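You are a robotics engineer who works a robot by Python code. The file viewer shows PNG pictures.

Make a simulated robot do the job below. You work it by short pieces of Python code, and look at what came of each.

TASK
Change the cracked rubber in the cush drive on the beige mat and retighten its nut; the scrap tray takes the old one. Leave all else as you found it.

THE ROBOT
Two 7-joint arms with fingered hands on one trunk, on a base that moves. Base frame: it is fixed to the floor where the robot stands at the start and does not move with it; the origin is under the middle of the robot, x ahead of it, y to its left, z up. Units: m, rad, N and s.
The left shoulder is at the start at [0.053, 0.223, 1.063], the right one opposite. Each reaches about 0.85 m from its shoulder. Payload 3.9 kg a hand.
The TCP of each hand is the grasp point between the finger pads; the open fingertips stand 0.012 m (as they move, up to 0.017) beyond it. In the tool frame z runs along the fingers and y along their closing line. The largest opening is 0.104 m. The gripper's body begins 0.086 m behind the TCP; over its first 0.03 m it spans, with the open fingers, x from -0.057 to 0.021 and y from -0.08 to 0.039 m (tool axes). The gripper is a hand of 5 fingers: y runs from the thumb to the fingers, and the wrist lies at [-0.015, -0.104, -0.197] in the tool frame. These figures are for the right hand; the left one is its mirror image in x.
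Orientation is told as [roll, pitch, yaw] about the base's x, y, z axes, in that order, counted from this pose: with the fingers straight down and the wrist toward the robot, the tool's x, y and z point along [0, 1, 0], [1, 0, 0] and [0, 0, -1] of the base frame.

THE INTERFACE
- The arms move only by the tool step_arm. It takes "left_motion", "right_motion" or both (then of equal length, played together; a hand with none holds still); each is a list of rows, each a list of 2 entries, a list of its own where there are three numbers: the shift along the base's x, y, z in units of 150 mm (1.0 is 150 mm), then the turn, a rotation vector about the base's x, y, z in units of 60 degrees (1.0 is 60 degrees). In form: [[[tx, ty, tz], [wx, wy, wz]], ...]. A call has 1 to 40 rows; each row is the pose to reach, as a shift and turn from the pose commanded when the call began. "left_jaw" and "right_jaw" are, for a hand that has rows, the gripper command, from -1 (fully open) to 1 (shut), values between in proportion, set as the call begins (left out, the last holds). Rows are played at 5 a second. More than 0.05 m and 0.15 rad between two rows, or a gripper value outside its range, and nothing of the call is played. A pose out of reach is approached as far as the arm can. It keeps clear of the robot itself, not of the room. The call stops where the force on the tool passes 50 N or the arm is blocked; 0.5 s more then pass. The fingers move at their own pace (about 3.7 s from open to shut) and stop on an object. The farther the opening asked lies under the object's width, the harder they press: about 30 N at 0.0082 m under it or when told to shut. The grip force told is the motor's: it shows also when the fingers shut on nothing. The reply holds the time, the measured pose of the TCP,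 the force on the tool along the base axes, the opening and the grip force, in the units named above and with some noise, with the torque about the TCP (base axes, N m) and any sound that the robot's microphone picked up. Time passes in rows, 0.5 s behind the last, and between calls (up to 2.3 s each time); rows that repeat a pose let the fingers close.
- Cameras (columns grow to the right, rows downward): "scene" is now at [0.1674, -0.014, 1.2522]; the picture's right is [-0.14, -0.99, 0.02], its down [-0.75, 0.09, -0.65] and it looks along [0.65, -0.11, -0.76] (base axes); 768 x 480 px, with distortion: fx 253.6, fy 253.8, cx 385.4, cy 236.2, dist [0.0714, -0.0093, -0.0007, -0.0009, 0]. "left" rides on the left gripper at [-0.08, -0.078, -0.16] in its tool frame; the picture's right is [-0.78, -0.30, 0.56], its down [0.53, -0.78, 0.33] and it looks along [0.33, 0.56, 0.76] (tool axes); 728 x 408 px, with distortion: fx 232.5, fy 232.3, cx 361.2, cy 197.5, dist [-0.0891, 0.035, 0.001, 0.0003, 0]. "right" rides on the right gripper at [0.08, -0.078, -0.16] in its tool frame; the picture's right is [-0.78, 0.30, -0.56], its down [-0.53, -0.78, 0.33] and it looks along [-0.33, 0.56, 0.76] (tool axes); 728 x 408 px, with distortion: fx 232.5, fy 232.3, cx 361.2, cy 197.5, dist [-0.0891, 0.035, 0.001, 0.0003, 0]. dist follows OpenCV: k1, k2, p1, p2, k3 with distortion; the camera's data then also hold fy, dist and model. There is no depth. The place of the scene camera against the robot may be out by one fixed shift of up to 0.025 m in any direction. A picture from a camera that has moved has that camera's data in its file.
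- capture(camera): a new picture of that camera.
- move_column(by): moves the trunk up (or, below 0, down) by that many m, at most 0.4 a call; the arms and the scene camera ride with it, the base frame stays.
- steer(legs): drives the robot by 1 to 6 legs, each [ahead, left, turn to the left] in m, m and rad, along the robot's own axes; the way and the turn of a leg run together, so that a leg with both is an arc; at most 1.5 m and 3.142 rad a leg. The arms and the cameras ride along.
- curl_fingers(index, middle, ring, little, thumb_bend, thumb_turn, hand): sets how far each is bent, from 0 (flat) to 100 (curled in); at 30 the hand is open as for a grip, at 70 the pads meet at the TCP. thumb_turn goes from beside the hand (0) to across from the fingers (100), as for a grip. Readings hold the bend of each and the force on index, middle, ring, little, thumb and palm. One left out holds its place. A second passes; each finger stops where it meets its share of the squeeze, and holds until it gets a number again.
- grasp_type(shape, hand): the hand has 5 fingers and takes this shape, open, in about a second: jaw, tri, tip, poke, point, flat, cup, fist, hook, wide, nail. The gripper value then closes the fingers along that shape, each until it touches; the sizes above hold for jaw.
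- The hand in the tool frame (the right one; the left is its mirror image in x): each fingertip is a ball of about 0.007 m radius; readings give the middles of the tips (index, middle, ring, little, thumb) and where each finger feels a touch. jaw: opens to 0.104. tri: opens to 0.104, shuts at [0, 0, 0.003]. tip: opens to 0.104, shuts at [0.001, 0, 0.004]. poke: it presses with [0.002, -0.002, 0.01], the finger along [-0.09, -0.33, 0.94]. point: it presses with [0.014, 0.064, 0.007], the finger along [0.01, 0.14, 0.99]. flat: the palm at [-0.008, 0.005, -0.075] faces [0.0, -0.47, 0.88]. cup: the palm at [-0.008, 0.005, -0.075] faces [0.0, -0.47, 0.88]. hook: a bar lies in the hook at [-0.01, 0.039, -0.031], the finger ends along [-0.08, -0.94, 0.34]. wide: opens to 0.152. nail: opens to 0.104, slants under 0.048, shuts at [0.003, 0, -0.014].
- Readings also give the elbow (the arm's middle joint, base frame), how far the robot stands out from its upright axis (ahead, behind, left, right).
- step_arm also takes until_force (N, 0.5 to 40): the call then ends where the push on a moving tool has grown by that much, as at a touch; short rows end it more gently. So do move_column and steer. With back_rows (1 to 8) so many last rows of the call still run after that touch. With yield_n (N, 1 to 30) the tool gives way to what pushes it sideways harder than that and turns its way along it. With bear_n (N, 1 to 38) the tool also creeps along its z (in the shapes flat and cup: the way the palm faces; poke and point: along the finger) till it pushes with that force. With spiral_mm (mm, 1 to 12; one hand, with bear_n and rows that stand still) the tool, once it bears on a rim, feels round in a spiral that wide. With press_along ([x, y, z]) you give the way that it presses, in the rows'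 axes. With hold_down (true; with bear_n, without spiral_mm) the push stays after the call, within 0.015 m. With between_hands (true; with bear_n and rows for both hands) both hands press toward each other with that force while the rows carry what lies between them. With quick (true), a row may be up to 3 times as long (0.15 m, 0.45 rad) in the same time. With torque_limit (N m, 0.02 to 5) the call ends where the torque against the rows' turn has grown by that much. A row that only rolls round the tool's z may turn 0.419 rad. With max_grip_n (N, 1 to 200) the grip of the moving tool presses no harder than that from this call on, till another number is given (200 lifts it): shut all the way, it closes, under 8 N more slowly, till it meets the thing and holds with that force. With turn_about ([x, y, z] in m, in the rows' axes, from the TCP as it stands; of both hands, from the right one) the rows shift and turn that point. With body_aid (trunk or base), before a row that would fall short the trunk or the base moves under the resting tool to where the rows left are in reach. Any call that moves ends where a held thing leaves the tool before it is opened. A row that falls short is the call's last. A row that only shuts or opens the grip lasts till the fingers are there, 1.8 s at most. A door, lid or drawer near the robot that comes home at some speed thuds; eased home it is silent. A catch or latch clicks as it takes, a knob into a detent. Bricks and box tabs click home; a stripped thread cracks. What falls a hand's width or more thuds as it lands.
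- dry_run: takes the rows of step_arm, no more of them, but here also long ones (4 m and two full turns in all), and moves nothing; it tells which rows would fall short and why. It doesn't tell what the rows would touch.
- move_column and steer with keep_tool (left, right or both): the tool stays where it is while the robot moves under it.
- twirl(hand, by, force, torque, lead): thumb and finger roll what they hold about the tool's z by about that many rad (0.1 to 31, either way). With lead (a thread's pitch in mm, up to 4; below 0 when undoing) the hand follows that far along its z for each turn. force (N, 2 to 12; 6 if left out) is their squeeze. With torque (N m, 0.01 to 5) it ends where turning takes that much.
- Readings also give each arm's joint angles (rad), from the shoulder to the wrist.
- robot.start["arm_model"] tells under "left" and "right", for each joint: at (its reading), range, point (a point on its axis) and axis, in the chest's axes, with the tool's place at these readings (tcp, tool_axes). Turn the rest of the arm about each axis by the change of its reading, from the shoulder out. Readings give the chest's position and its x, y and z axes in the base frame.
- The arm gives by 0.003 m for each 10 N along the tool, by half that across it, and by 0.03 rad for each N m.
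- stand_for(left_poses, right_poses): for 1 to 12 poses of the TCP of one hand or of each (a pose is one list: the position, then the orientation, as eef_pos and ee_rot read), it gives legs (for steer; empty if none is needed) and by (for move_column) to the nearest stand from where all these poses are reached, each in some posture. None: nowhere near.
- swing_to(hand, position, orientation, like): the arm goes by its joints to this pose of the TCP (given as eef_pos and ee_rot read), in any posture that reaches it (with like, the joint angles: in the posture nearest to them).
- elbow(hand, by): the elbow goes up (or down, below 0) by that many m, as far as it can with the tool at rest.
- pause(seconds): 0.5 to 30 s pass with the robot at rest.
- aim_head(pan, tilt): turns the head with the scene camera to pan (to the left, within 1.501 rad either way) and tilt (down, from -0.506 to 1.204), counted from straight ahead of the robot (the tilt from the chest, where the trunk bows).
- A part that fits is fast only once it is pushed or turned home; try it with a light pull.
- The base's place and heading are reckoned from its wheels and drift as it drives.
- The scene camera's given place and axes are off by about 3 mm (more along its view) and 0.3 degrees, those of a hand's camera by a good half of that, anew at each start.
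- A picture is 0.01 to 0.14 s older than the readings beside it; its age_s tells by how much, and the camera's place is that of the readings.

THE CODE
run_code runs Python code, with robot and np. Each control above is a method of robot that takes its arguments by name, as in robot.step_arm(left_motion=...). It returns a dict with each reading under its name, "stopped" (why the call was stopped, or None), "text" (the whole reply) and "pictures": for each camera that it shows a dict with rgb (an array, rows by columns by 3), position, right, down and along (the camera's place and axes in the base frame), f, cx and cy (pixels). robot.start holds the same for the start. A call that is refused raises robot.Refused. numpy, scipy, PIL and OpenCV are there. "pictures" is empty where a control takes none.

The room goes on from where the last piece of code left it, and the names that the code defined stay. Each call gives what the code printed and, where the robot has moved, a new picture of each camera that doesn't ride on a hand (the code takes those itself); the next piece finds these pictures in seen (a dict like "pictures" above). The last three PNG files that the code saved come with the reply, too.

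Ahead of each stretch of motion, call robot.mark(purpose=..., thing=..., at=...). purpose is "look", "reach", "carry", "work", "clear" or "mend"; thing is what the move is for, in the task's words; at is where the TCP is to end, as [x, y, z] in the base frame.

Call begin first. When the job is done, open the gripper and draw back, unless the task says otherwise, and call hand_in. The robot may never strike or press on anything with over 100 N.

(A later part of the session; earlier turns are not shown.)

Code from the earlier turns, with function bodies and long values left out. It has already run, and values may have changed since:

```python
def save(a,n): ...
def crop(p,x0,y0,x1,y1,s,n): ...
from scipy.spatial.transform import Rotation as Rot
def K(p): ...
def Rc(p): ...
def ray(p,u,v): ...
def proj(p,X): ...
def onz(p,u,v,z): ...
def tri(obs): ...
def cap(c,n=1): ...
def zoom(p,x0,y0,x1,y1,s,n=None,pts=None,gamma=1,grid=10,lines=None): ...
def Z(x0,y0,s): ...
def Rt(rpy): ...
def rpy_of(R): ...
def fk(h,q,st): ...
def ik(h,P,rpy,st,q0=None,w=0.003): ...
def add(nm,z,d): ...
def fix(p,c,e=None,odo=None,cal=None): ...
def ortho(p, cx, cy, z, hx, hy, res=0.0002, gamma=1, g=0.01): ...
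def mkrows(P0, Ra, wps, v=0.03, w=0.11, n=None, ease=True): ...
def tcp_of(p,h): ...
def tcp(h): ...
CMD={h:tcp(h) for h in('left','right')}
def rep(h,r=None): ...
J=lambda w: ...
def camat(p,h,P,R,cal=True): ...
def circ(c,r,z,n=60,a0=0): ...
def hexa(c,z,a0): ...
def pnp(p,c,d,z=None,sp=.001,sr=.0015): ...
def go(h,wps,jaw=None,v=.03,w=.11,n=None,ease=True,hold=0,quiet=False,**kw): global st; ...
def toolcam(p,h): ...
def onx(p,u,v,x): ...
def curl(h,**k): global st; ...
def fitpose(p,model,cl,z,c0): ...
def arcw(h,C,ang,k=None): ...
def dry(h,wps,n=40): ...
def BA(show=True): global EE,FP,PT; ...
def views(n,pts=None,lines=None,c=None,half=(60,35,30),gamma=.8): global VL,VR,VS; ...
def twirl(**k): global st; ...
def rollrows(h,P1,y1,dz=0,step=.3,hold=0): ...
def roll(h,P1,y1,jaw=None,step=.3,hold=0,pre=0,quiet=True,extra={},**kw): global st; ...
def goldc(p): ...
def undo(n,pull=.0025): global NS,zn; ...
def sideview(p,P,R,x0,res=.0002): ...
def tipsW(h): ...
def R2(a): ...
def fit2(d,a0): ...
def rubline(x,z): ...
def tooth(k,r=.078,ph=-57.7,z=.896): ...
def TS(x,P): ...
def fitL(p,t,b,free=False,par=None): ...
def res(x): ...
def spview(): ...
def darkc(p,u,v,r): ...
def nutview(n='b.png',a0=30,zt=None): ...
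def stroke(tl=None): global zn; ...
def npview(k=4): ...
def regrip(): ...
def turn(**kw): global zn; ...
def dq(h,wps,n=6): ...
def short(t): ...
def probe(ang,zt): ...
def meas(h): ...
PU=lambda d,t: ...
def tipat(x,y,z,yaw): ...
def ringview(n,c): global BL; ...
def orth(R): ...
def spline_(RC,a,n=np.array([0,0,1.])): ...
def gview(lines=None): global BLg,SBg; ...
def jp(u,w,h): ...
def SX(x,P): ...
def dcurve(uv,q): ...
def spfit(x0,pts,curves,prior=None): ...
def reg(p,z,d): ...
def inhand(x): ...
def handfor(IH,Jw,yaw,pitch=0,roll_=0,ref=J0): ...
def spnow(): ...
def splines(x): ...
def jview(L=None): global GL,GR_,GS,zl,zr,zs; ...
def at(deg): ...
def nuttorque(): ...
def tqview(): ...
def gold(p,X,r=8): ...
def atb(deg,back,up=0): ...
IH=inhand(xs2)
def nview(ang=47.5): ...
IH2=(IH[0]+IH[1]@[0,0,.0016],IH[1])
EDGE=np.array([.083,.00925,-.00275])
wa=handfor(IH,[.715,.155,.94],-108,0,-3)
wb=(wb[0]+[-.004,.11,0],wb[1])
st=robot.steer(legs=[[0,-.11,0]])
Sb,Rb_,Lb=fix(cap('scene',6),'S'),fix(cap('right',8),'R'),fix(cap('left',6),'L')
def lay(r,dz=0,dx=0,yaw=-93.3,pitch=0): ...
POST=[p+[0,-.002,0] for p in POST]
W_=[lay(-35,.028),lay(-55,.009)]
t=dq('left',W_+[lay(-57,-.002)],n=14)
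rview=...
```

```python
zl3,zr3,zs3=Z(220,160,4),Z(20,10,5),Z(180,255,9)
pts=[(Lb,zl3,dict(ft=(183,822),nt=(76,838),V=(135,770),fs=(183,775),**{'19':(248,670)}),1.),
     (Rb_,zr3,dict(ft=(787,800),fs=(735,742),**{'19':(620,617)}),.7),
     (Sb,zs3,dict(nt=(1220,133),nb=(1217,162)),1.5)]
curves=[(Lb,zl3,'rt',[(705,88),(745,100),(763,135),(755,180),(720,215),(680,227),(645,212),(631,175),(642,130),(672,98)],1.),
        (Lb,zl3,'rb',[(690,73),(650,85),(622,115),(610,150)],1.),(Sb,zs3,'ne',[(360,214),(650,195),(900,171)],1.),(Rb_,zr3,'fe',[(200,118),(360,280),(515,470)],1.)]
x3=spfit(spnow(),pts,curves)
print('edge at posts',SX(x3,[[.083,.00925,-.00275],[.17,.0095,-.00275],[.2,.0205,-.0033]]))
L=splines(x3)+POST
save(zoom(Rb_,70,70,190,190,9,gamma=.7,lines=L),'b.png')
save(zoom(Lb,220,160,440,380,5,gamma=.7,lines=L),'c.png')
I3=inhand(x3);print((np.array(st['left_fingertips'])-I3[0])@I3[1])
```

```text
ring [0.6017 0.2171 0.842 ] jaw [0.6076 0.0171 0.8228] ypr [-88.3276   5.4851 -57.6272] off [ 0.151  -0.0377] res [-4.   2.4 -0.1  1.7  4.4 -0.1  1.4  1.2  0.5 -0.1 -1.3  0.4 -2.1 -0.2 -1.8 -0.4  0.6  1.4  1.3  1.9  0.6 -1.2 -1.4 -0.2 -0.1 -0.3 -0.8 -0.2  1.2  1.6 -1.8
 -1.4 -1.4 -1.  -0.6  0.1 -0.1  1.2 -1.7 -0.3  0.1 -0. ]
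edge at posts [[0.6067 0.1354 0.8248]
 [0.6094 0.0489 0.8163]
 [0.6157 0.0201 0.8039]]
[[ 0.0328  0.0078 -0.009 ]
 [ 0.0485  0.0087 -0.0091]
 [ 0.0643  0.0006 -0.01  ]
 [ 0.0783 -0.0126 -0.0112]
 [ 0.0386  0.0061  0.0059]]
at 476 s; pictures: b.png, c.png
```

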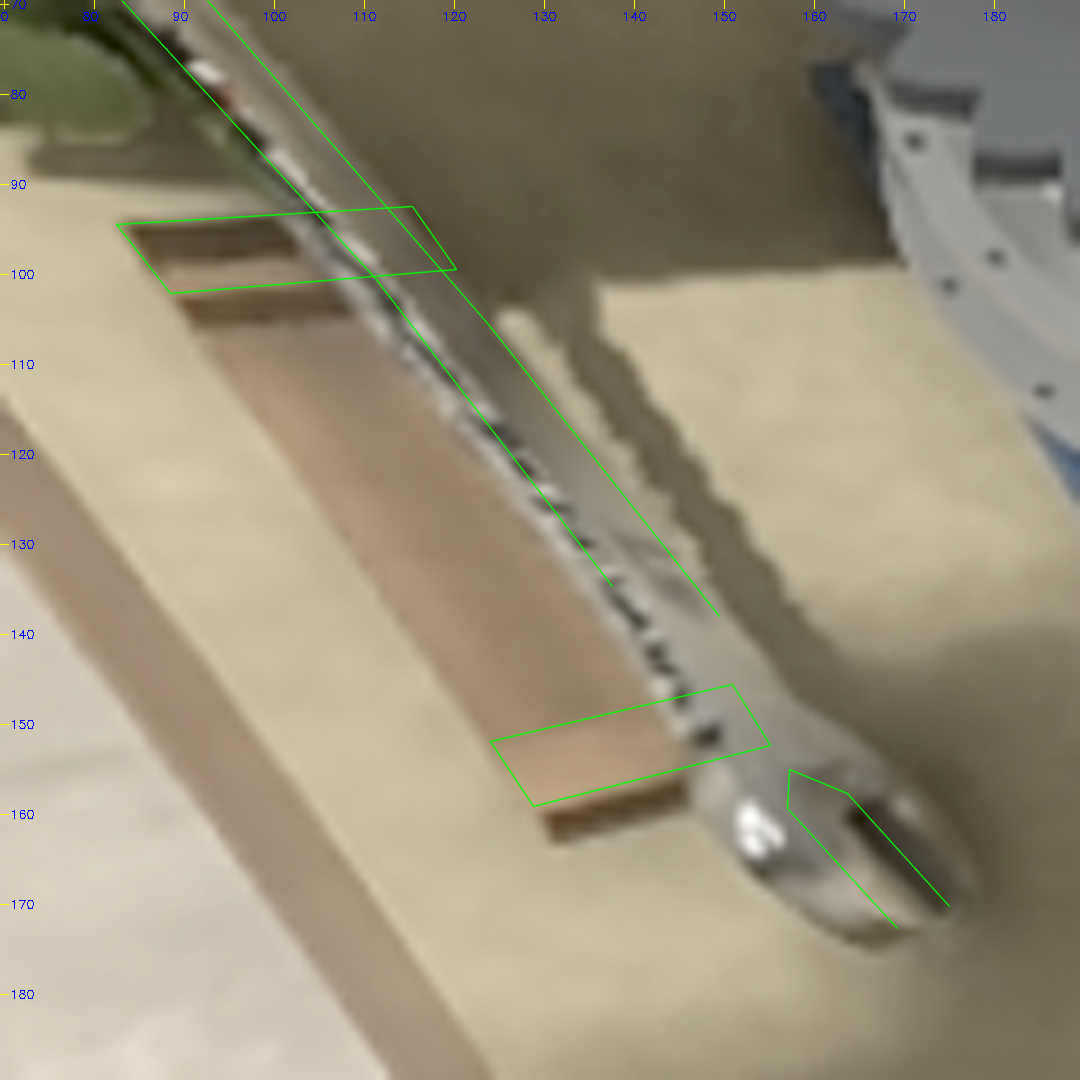

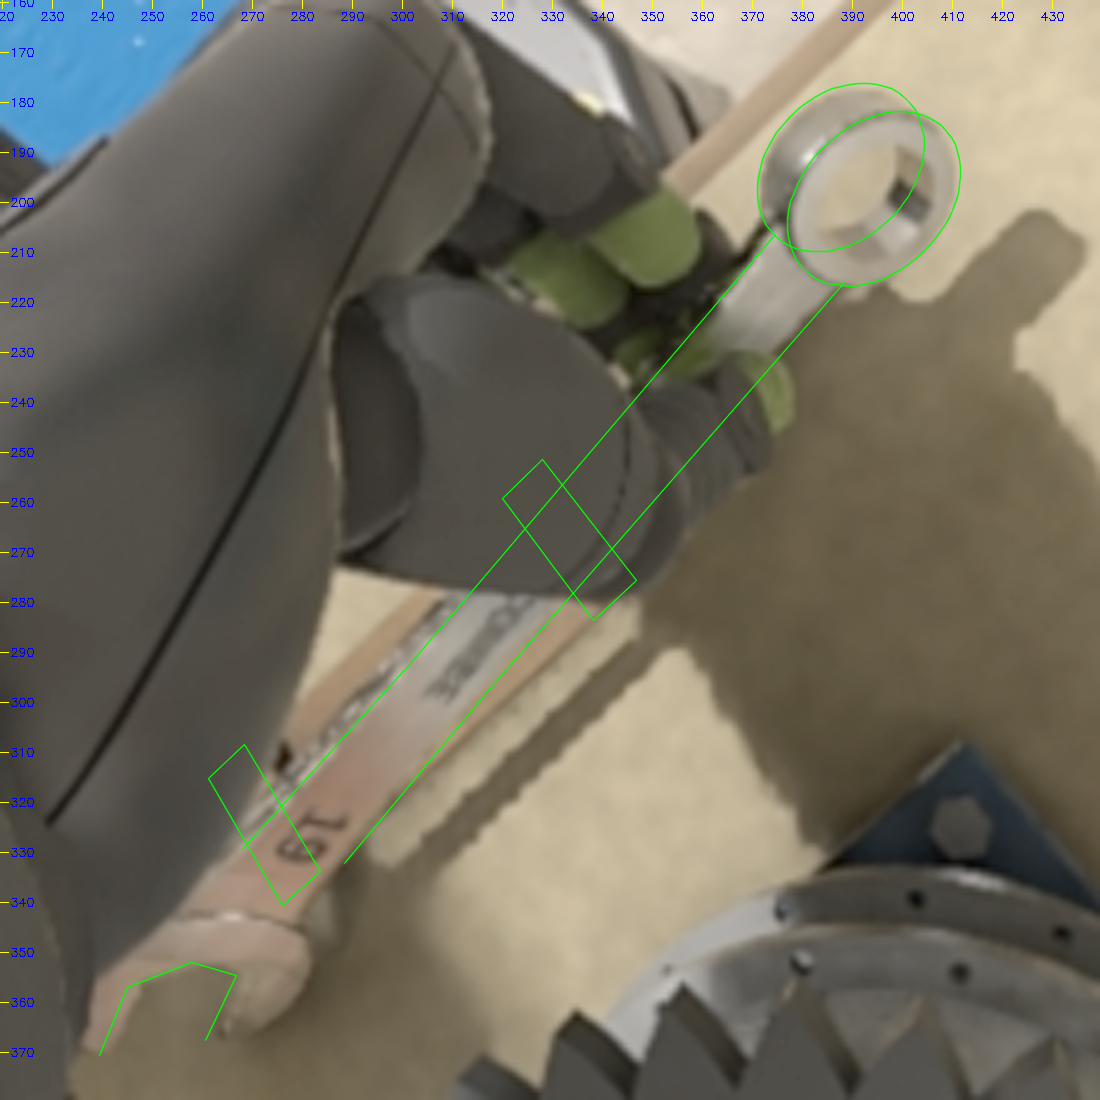

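```python
IH2=I3
w=handfor(I3,[.606,.135,.8138],-91.0,1.0,-58.5,ref=EDGE);print(w,CMD['left'][0]);print(dq('left',[w]))
go('left',[w],n=9,ease=False,hold=3,until_force=2.6)
rview();print(st['left_bend'],st['left_fingertips'])
```

```text
(array([0.6111, 0.1765, 0.8215]), array([-0.1195,  0.2914,  2.7685])) [0.6109 0.1767 0.8358]
every row is in reach
left fingertips at the last pose, as now bent (base frame): [[0.601, 0.184, 0.812], [0.601, 0.168, 0.811], [0.596, 0.152, 0.817], [0.588, 0.139, 0.828], [0.612, 0.178, 0.821]]
t 478.1 STOP None
  left tcp [0.6102 0.1766 0.8218] [-0.1212  0.29    2.7669] read [0.6109, 0.1762, 0.8202] [-0.12, 0.29, 2.768] cmd [0.6111 0.1765 0.8215] [-0.1195  0.2914  2.7685]
  F [-0.5, 0.0, 0.4] M [0.02, -0.01, 0.02] w 0.001 g 20.2 ff [12.2, 4.9, 2.5, 0.0, 20.3, 0.1]
   left_mean force [0.26, -0.12, 0.88]
   left_touch [[-0.0056, 0.0122, 0.0018], [0.0092, 0.0047, 0.0038], [0.0245, 0.0005, -0.0034], None, [-0.0015, 0.0042, 0.0012]]
   right_mean force [-0.23, -0.2, -0.11]
   left joints allow a turn about the tool's z of [2.443, -2.269]
[62.0, 67.0, 71.0, 72.0, 73.0, 100.0] [[-0.0039, 0.0148, 0.0053], [0.0109, 0.0096, 0.0063], [0.0269, 0.0061, -0.0011], [0.0414, 0.0064, -0.0139], [-0.003, -0.0004, 0.0002]]
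at 478 s; pictures: scene, a.png, b.png, c.png
```

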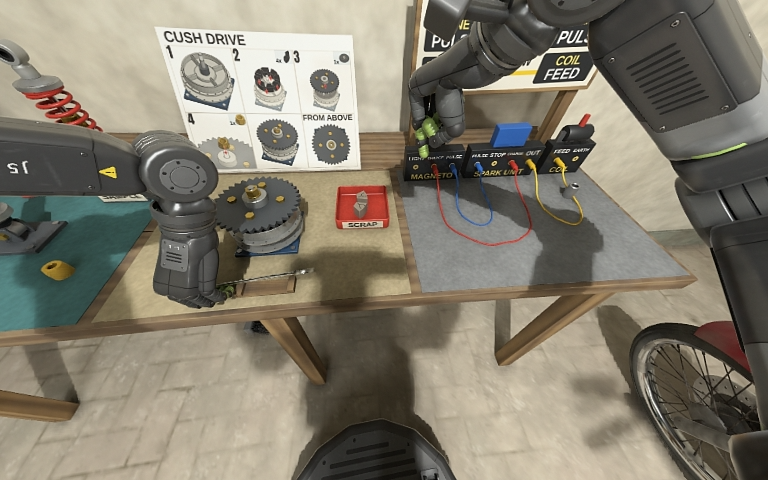

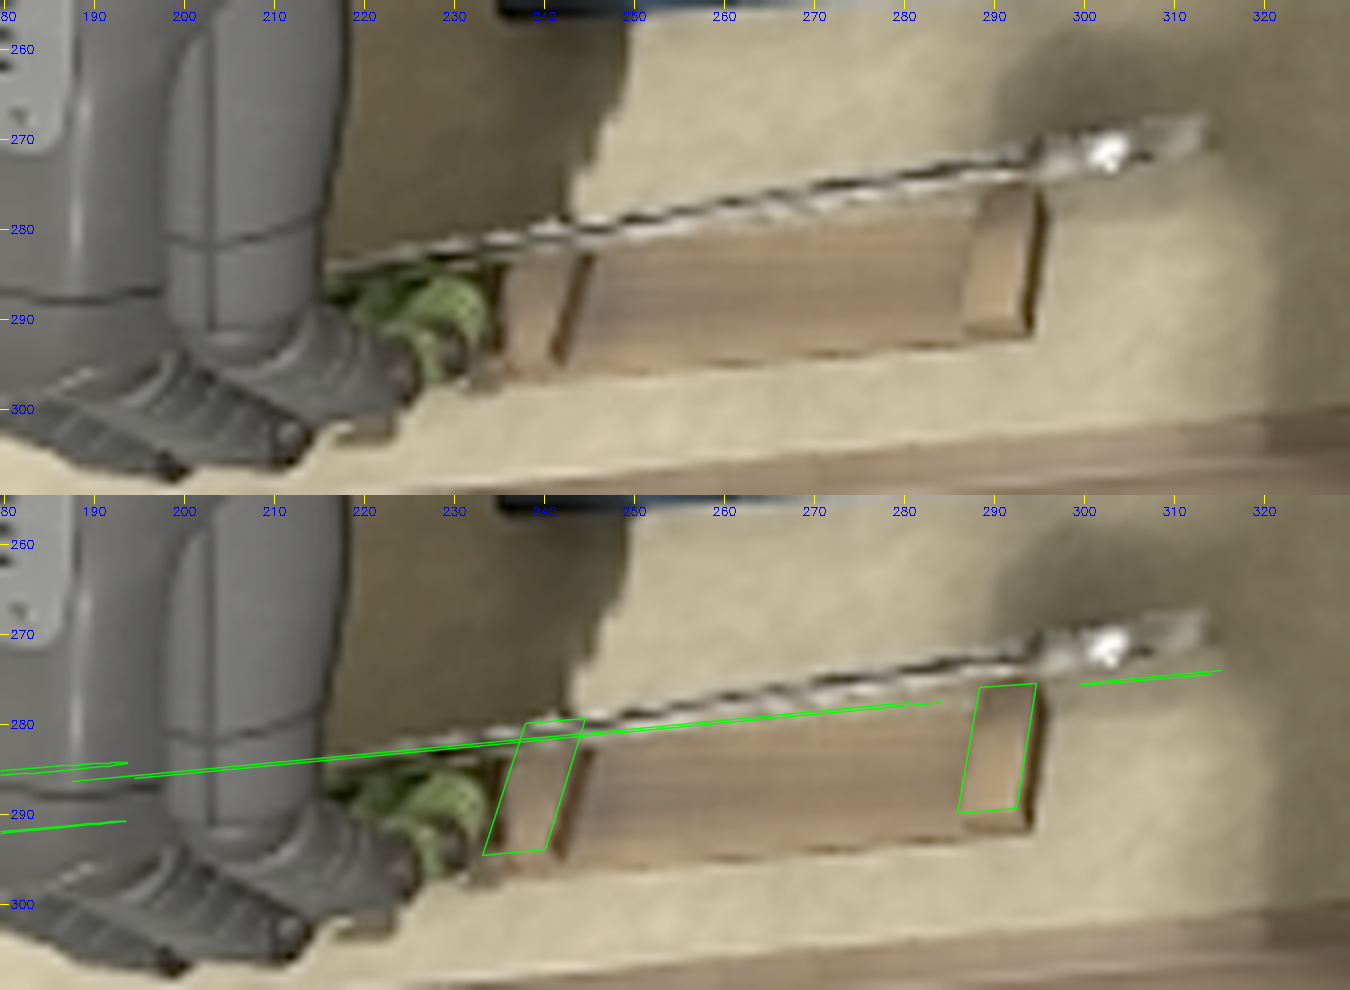

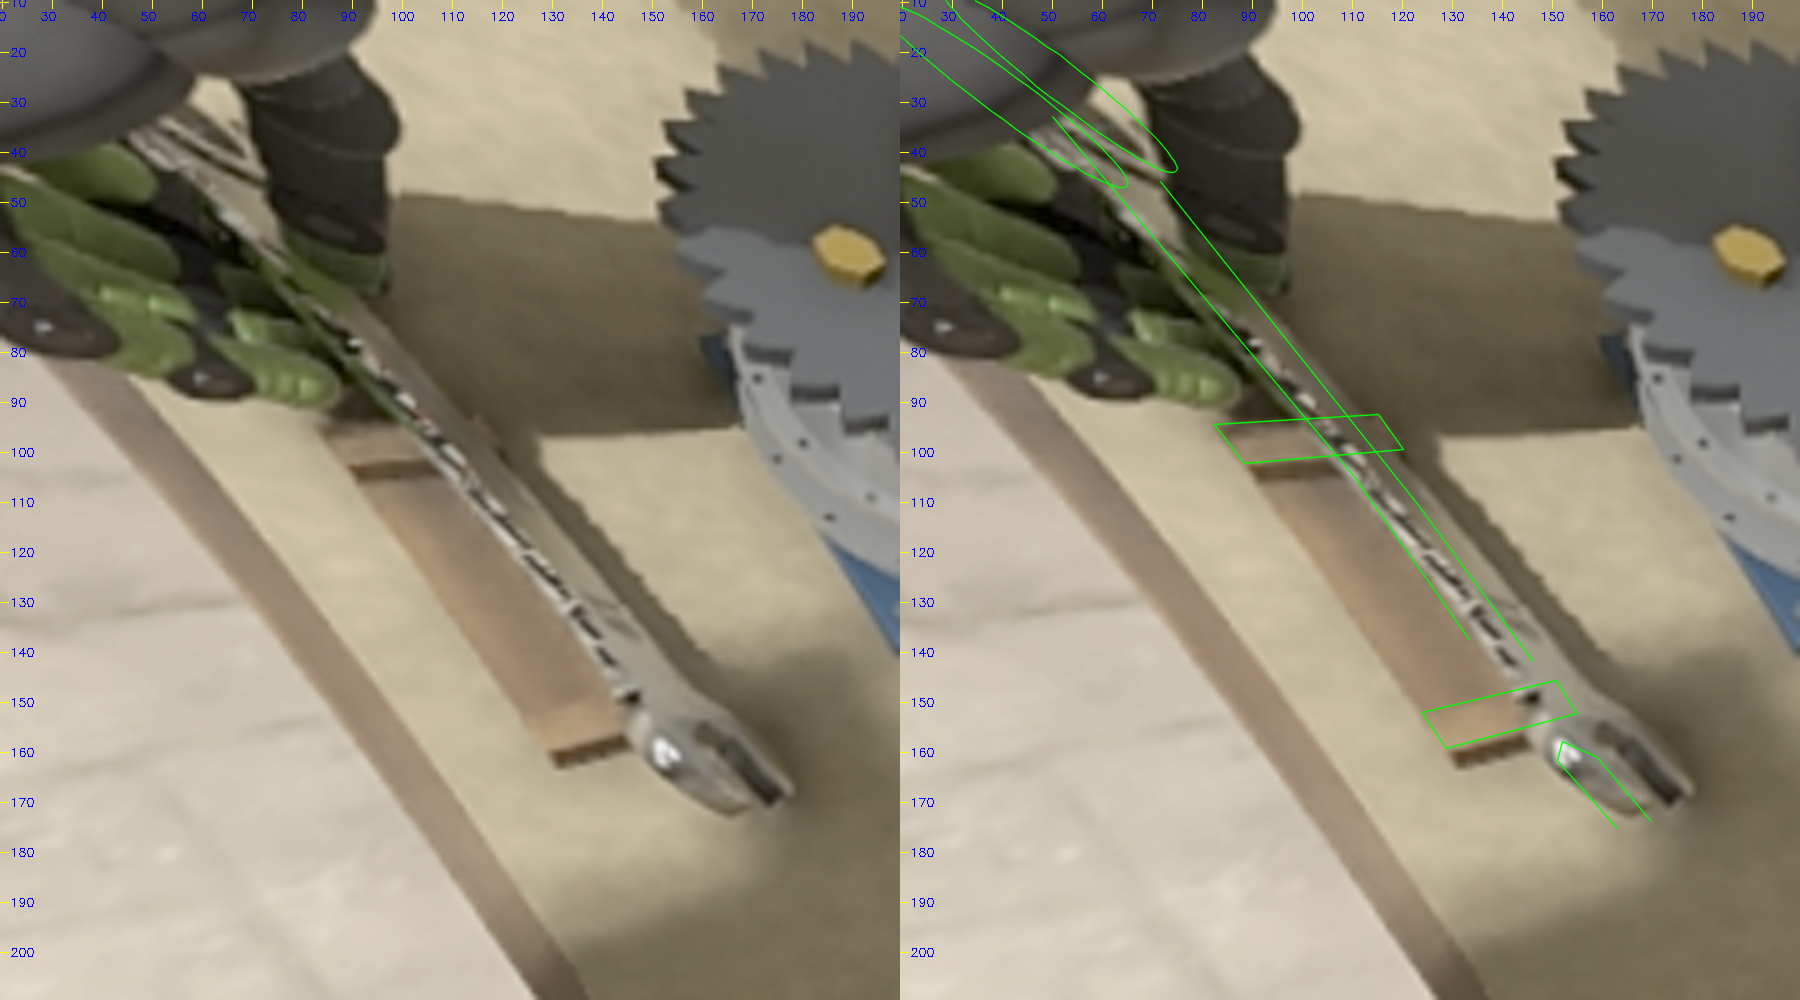

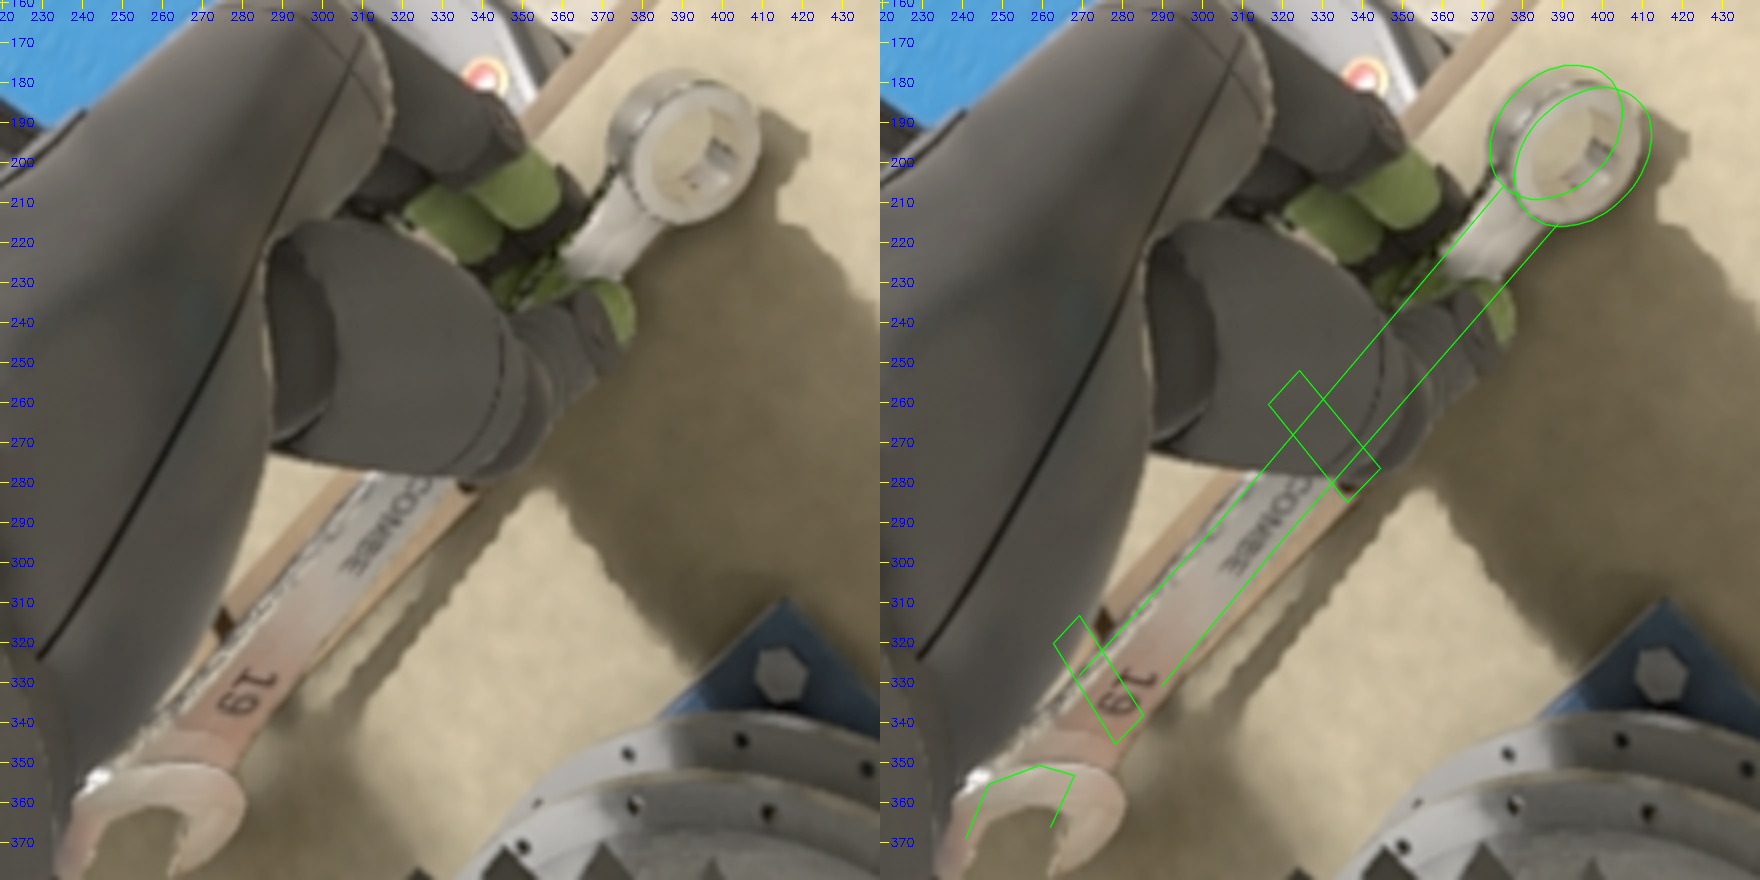

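```python
robot.mark(purpose='clear',thing='spanner on its rest',at=[.575,.185,.88])
curl('left',index=60.5,middle=65.7,ring=70.3,thumb_bend=69)
rview()
```

```text
t 479.4 STOP None
  left tcp [0.6121 0.1754 0.8224] [-0.1195  0.2936  2.7696] read [0.6127, 0.1734, 0.8227] [-0.119, 0.293, 2.769] cmd [0.6111 0.1765 0.8215] [-0.1195  0.2914  2.7685]
  F [3.5, -0.2, 3.1] M [-0.01, -0.01, 0.05] w 0.008 g 4.6 ff [2.0, 0.4, 0.0, 0.0, 6.5, 0.0]
   left_mean force [0.81, -0.19, 0.7]
   left_touch [[-0.0091, 0.0206, -0.0016], [0.0076, 0.008, 0.0021], None, None, [0.0012, 0.0029, 0.0051]]
   right_mean force [-0.11, 0.1, -0.08]
  tips [[-0.0056, 0.0221, 0.0052], [0.0114, 0.0132, 0.0056], [0.0272, 0.007, 0.0008], [0.0399, 0.0047, -0.0156], [-0.0036, -0.0001, 0.0008]] [58.0, 65.0, 70.0, 72.0, 74.0, 100.0]
at 479 s; pictures: scene, a.png, b.png, c.png
```

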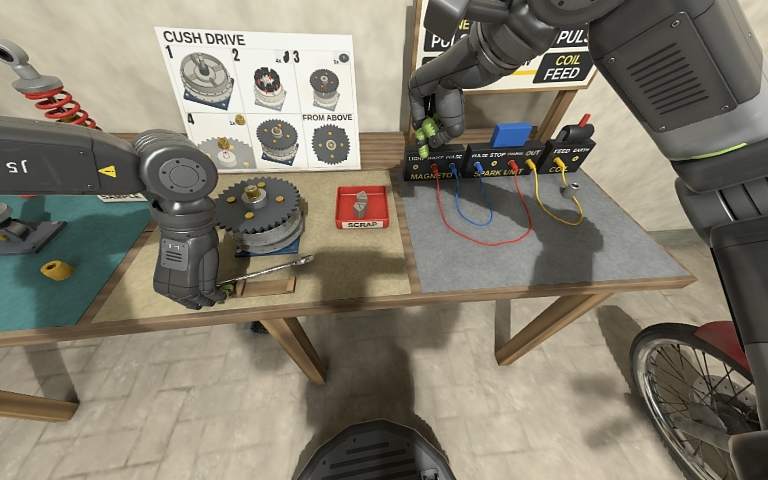

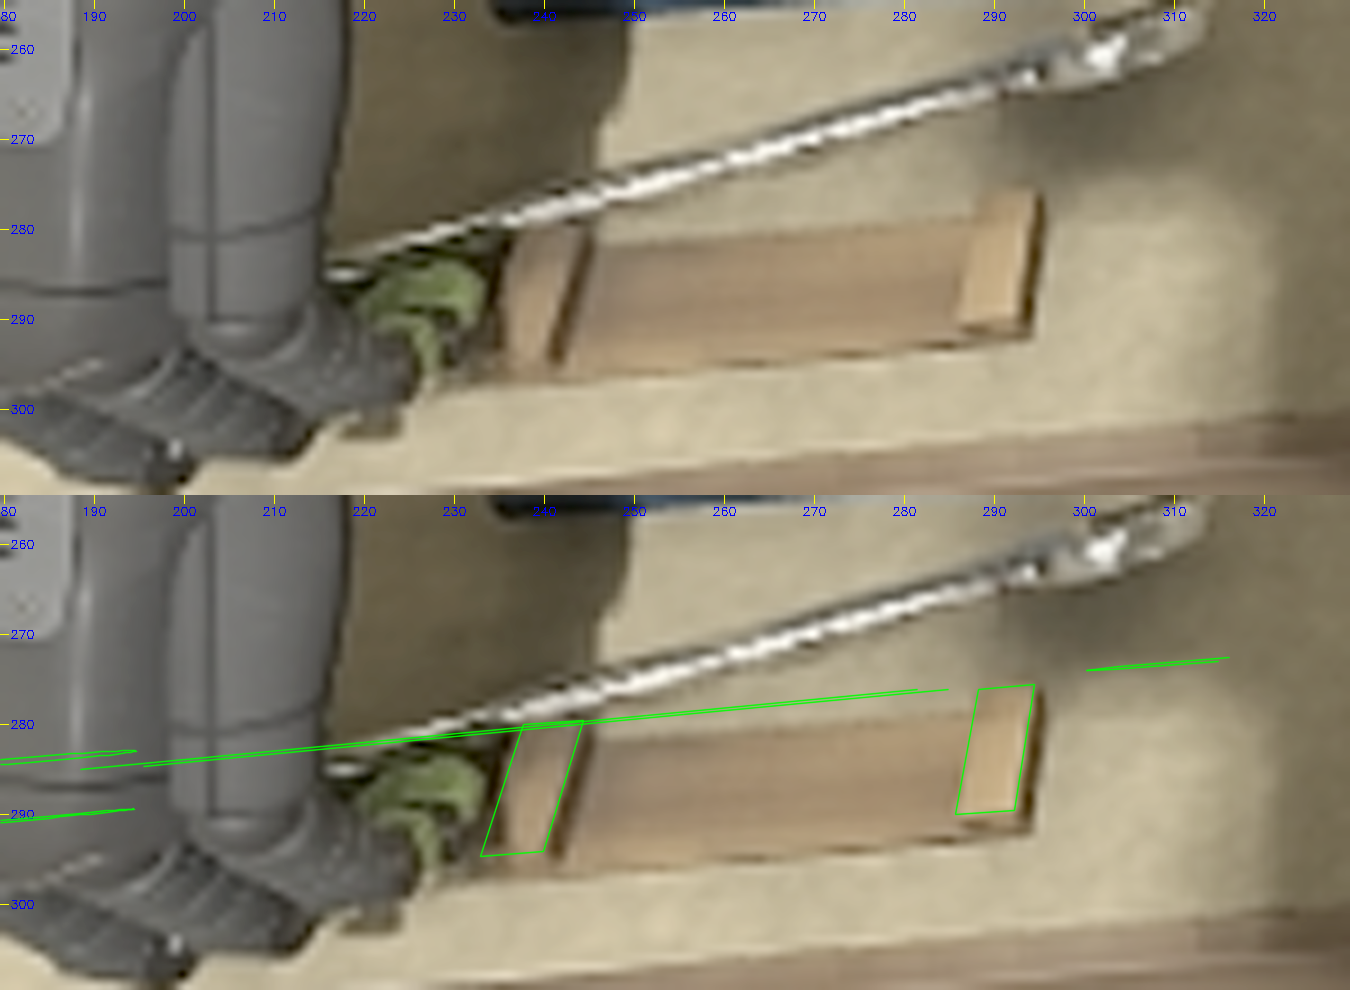

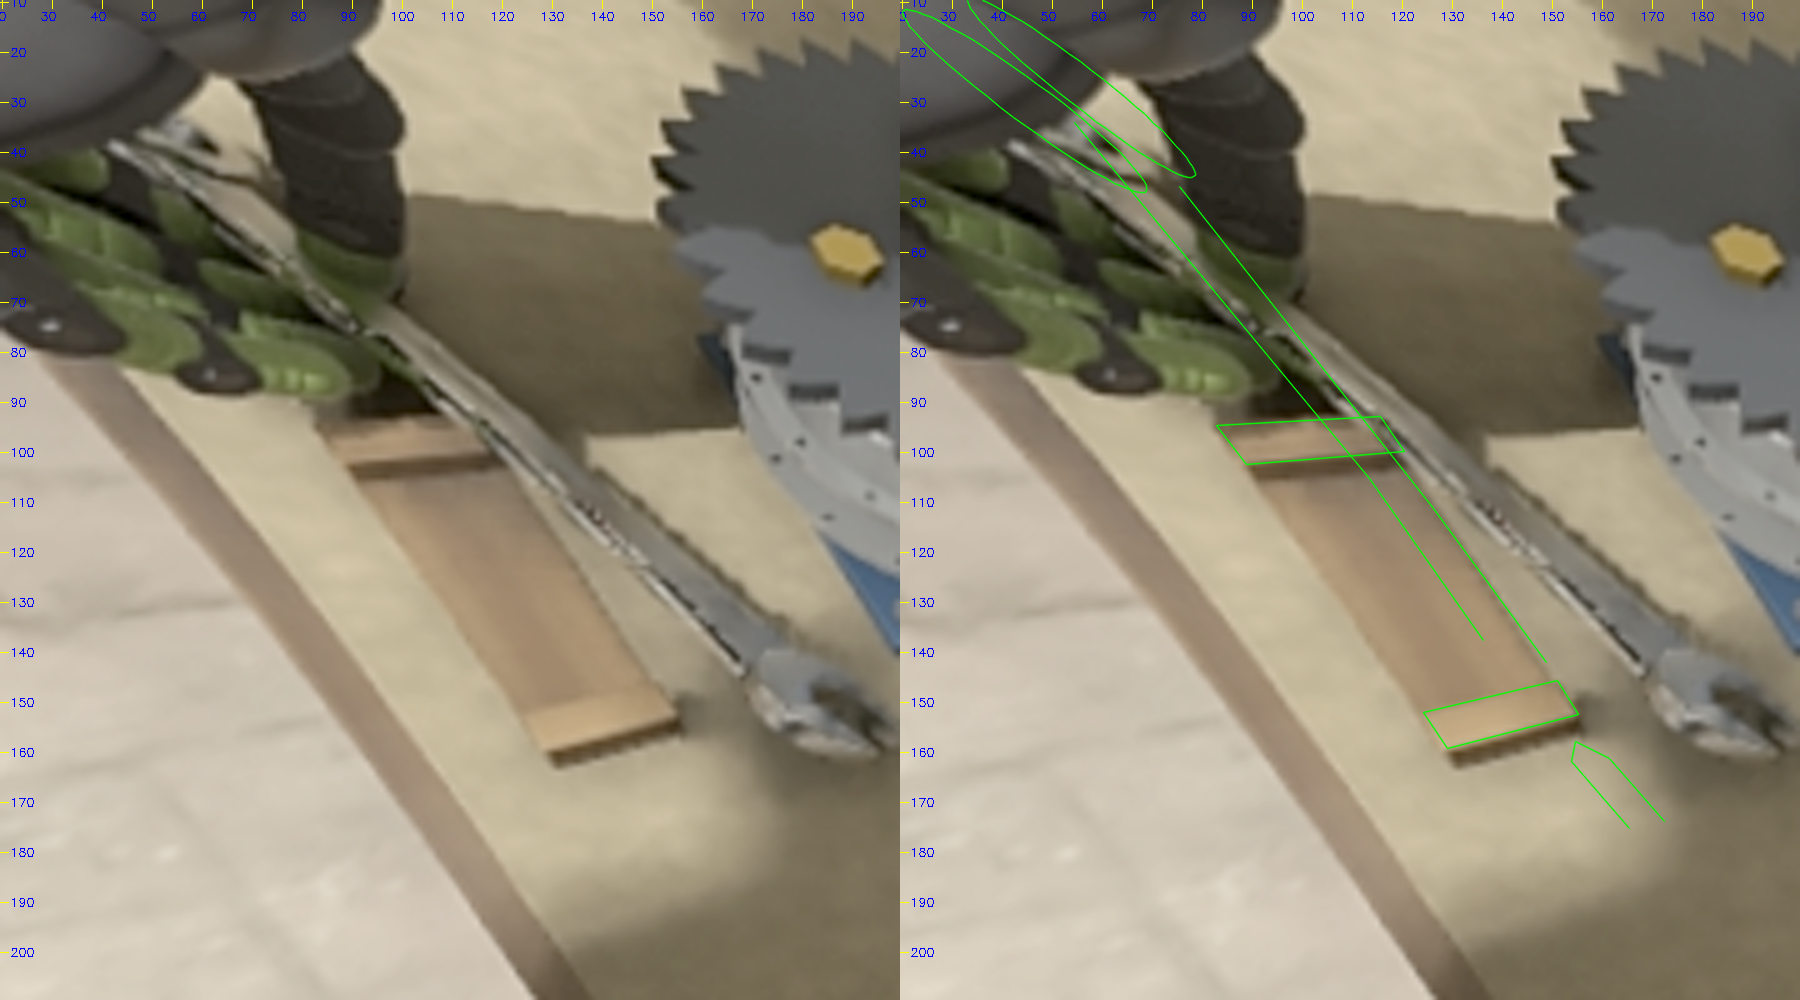

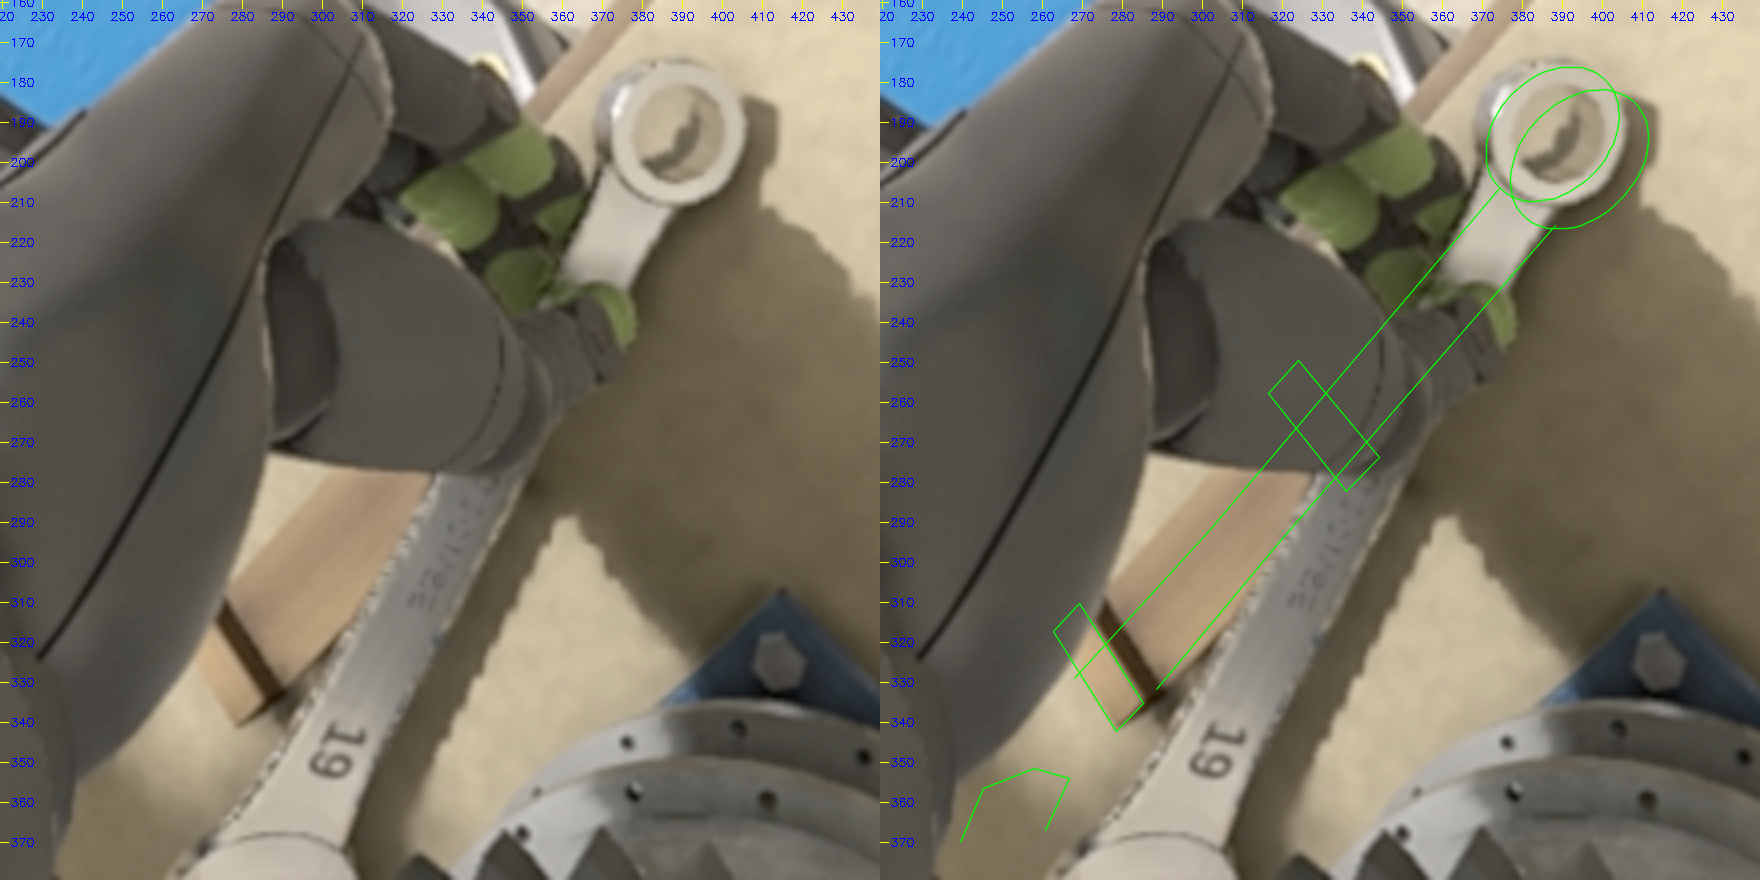

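```python
r_=robot.capture(camera='left');print(r_['text'][:1800])
Sb,Rb_,Lb=fix(cap('scene',8),'S'),fix(cap('right',8),'R'),fix(cap('left',8),'L')
save(zoom(Sb,180,240,330,310,10,gamma=.7),'a.png')
save(zoom(Rb_,20,10,230,190,6,gamma=.7),'b.png')
save(zoom(Lb,230,160,440,408,5,gamma=.7),'c.png')
```

```text
taken
at 479 s; pictures: a.png, b.png, c.png
```

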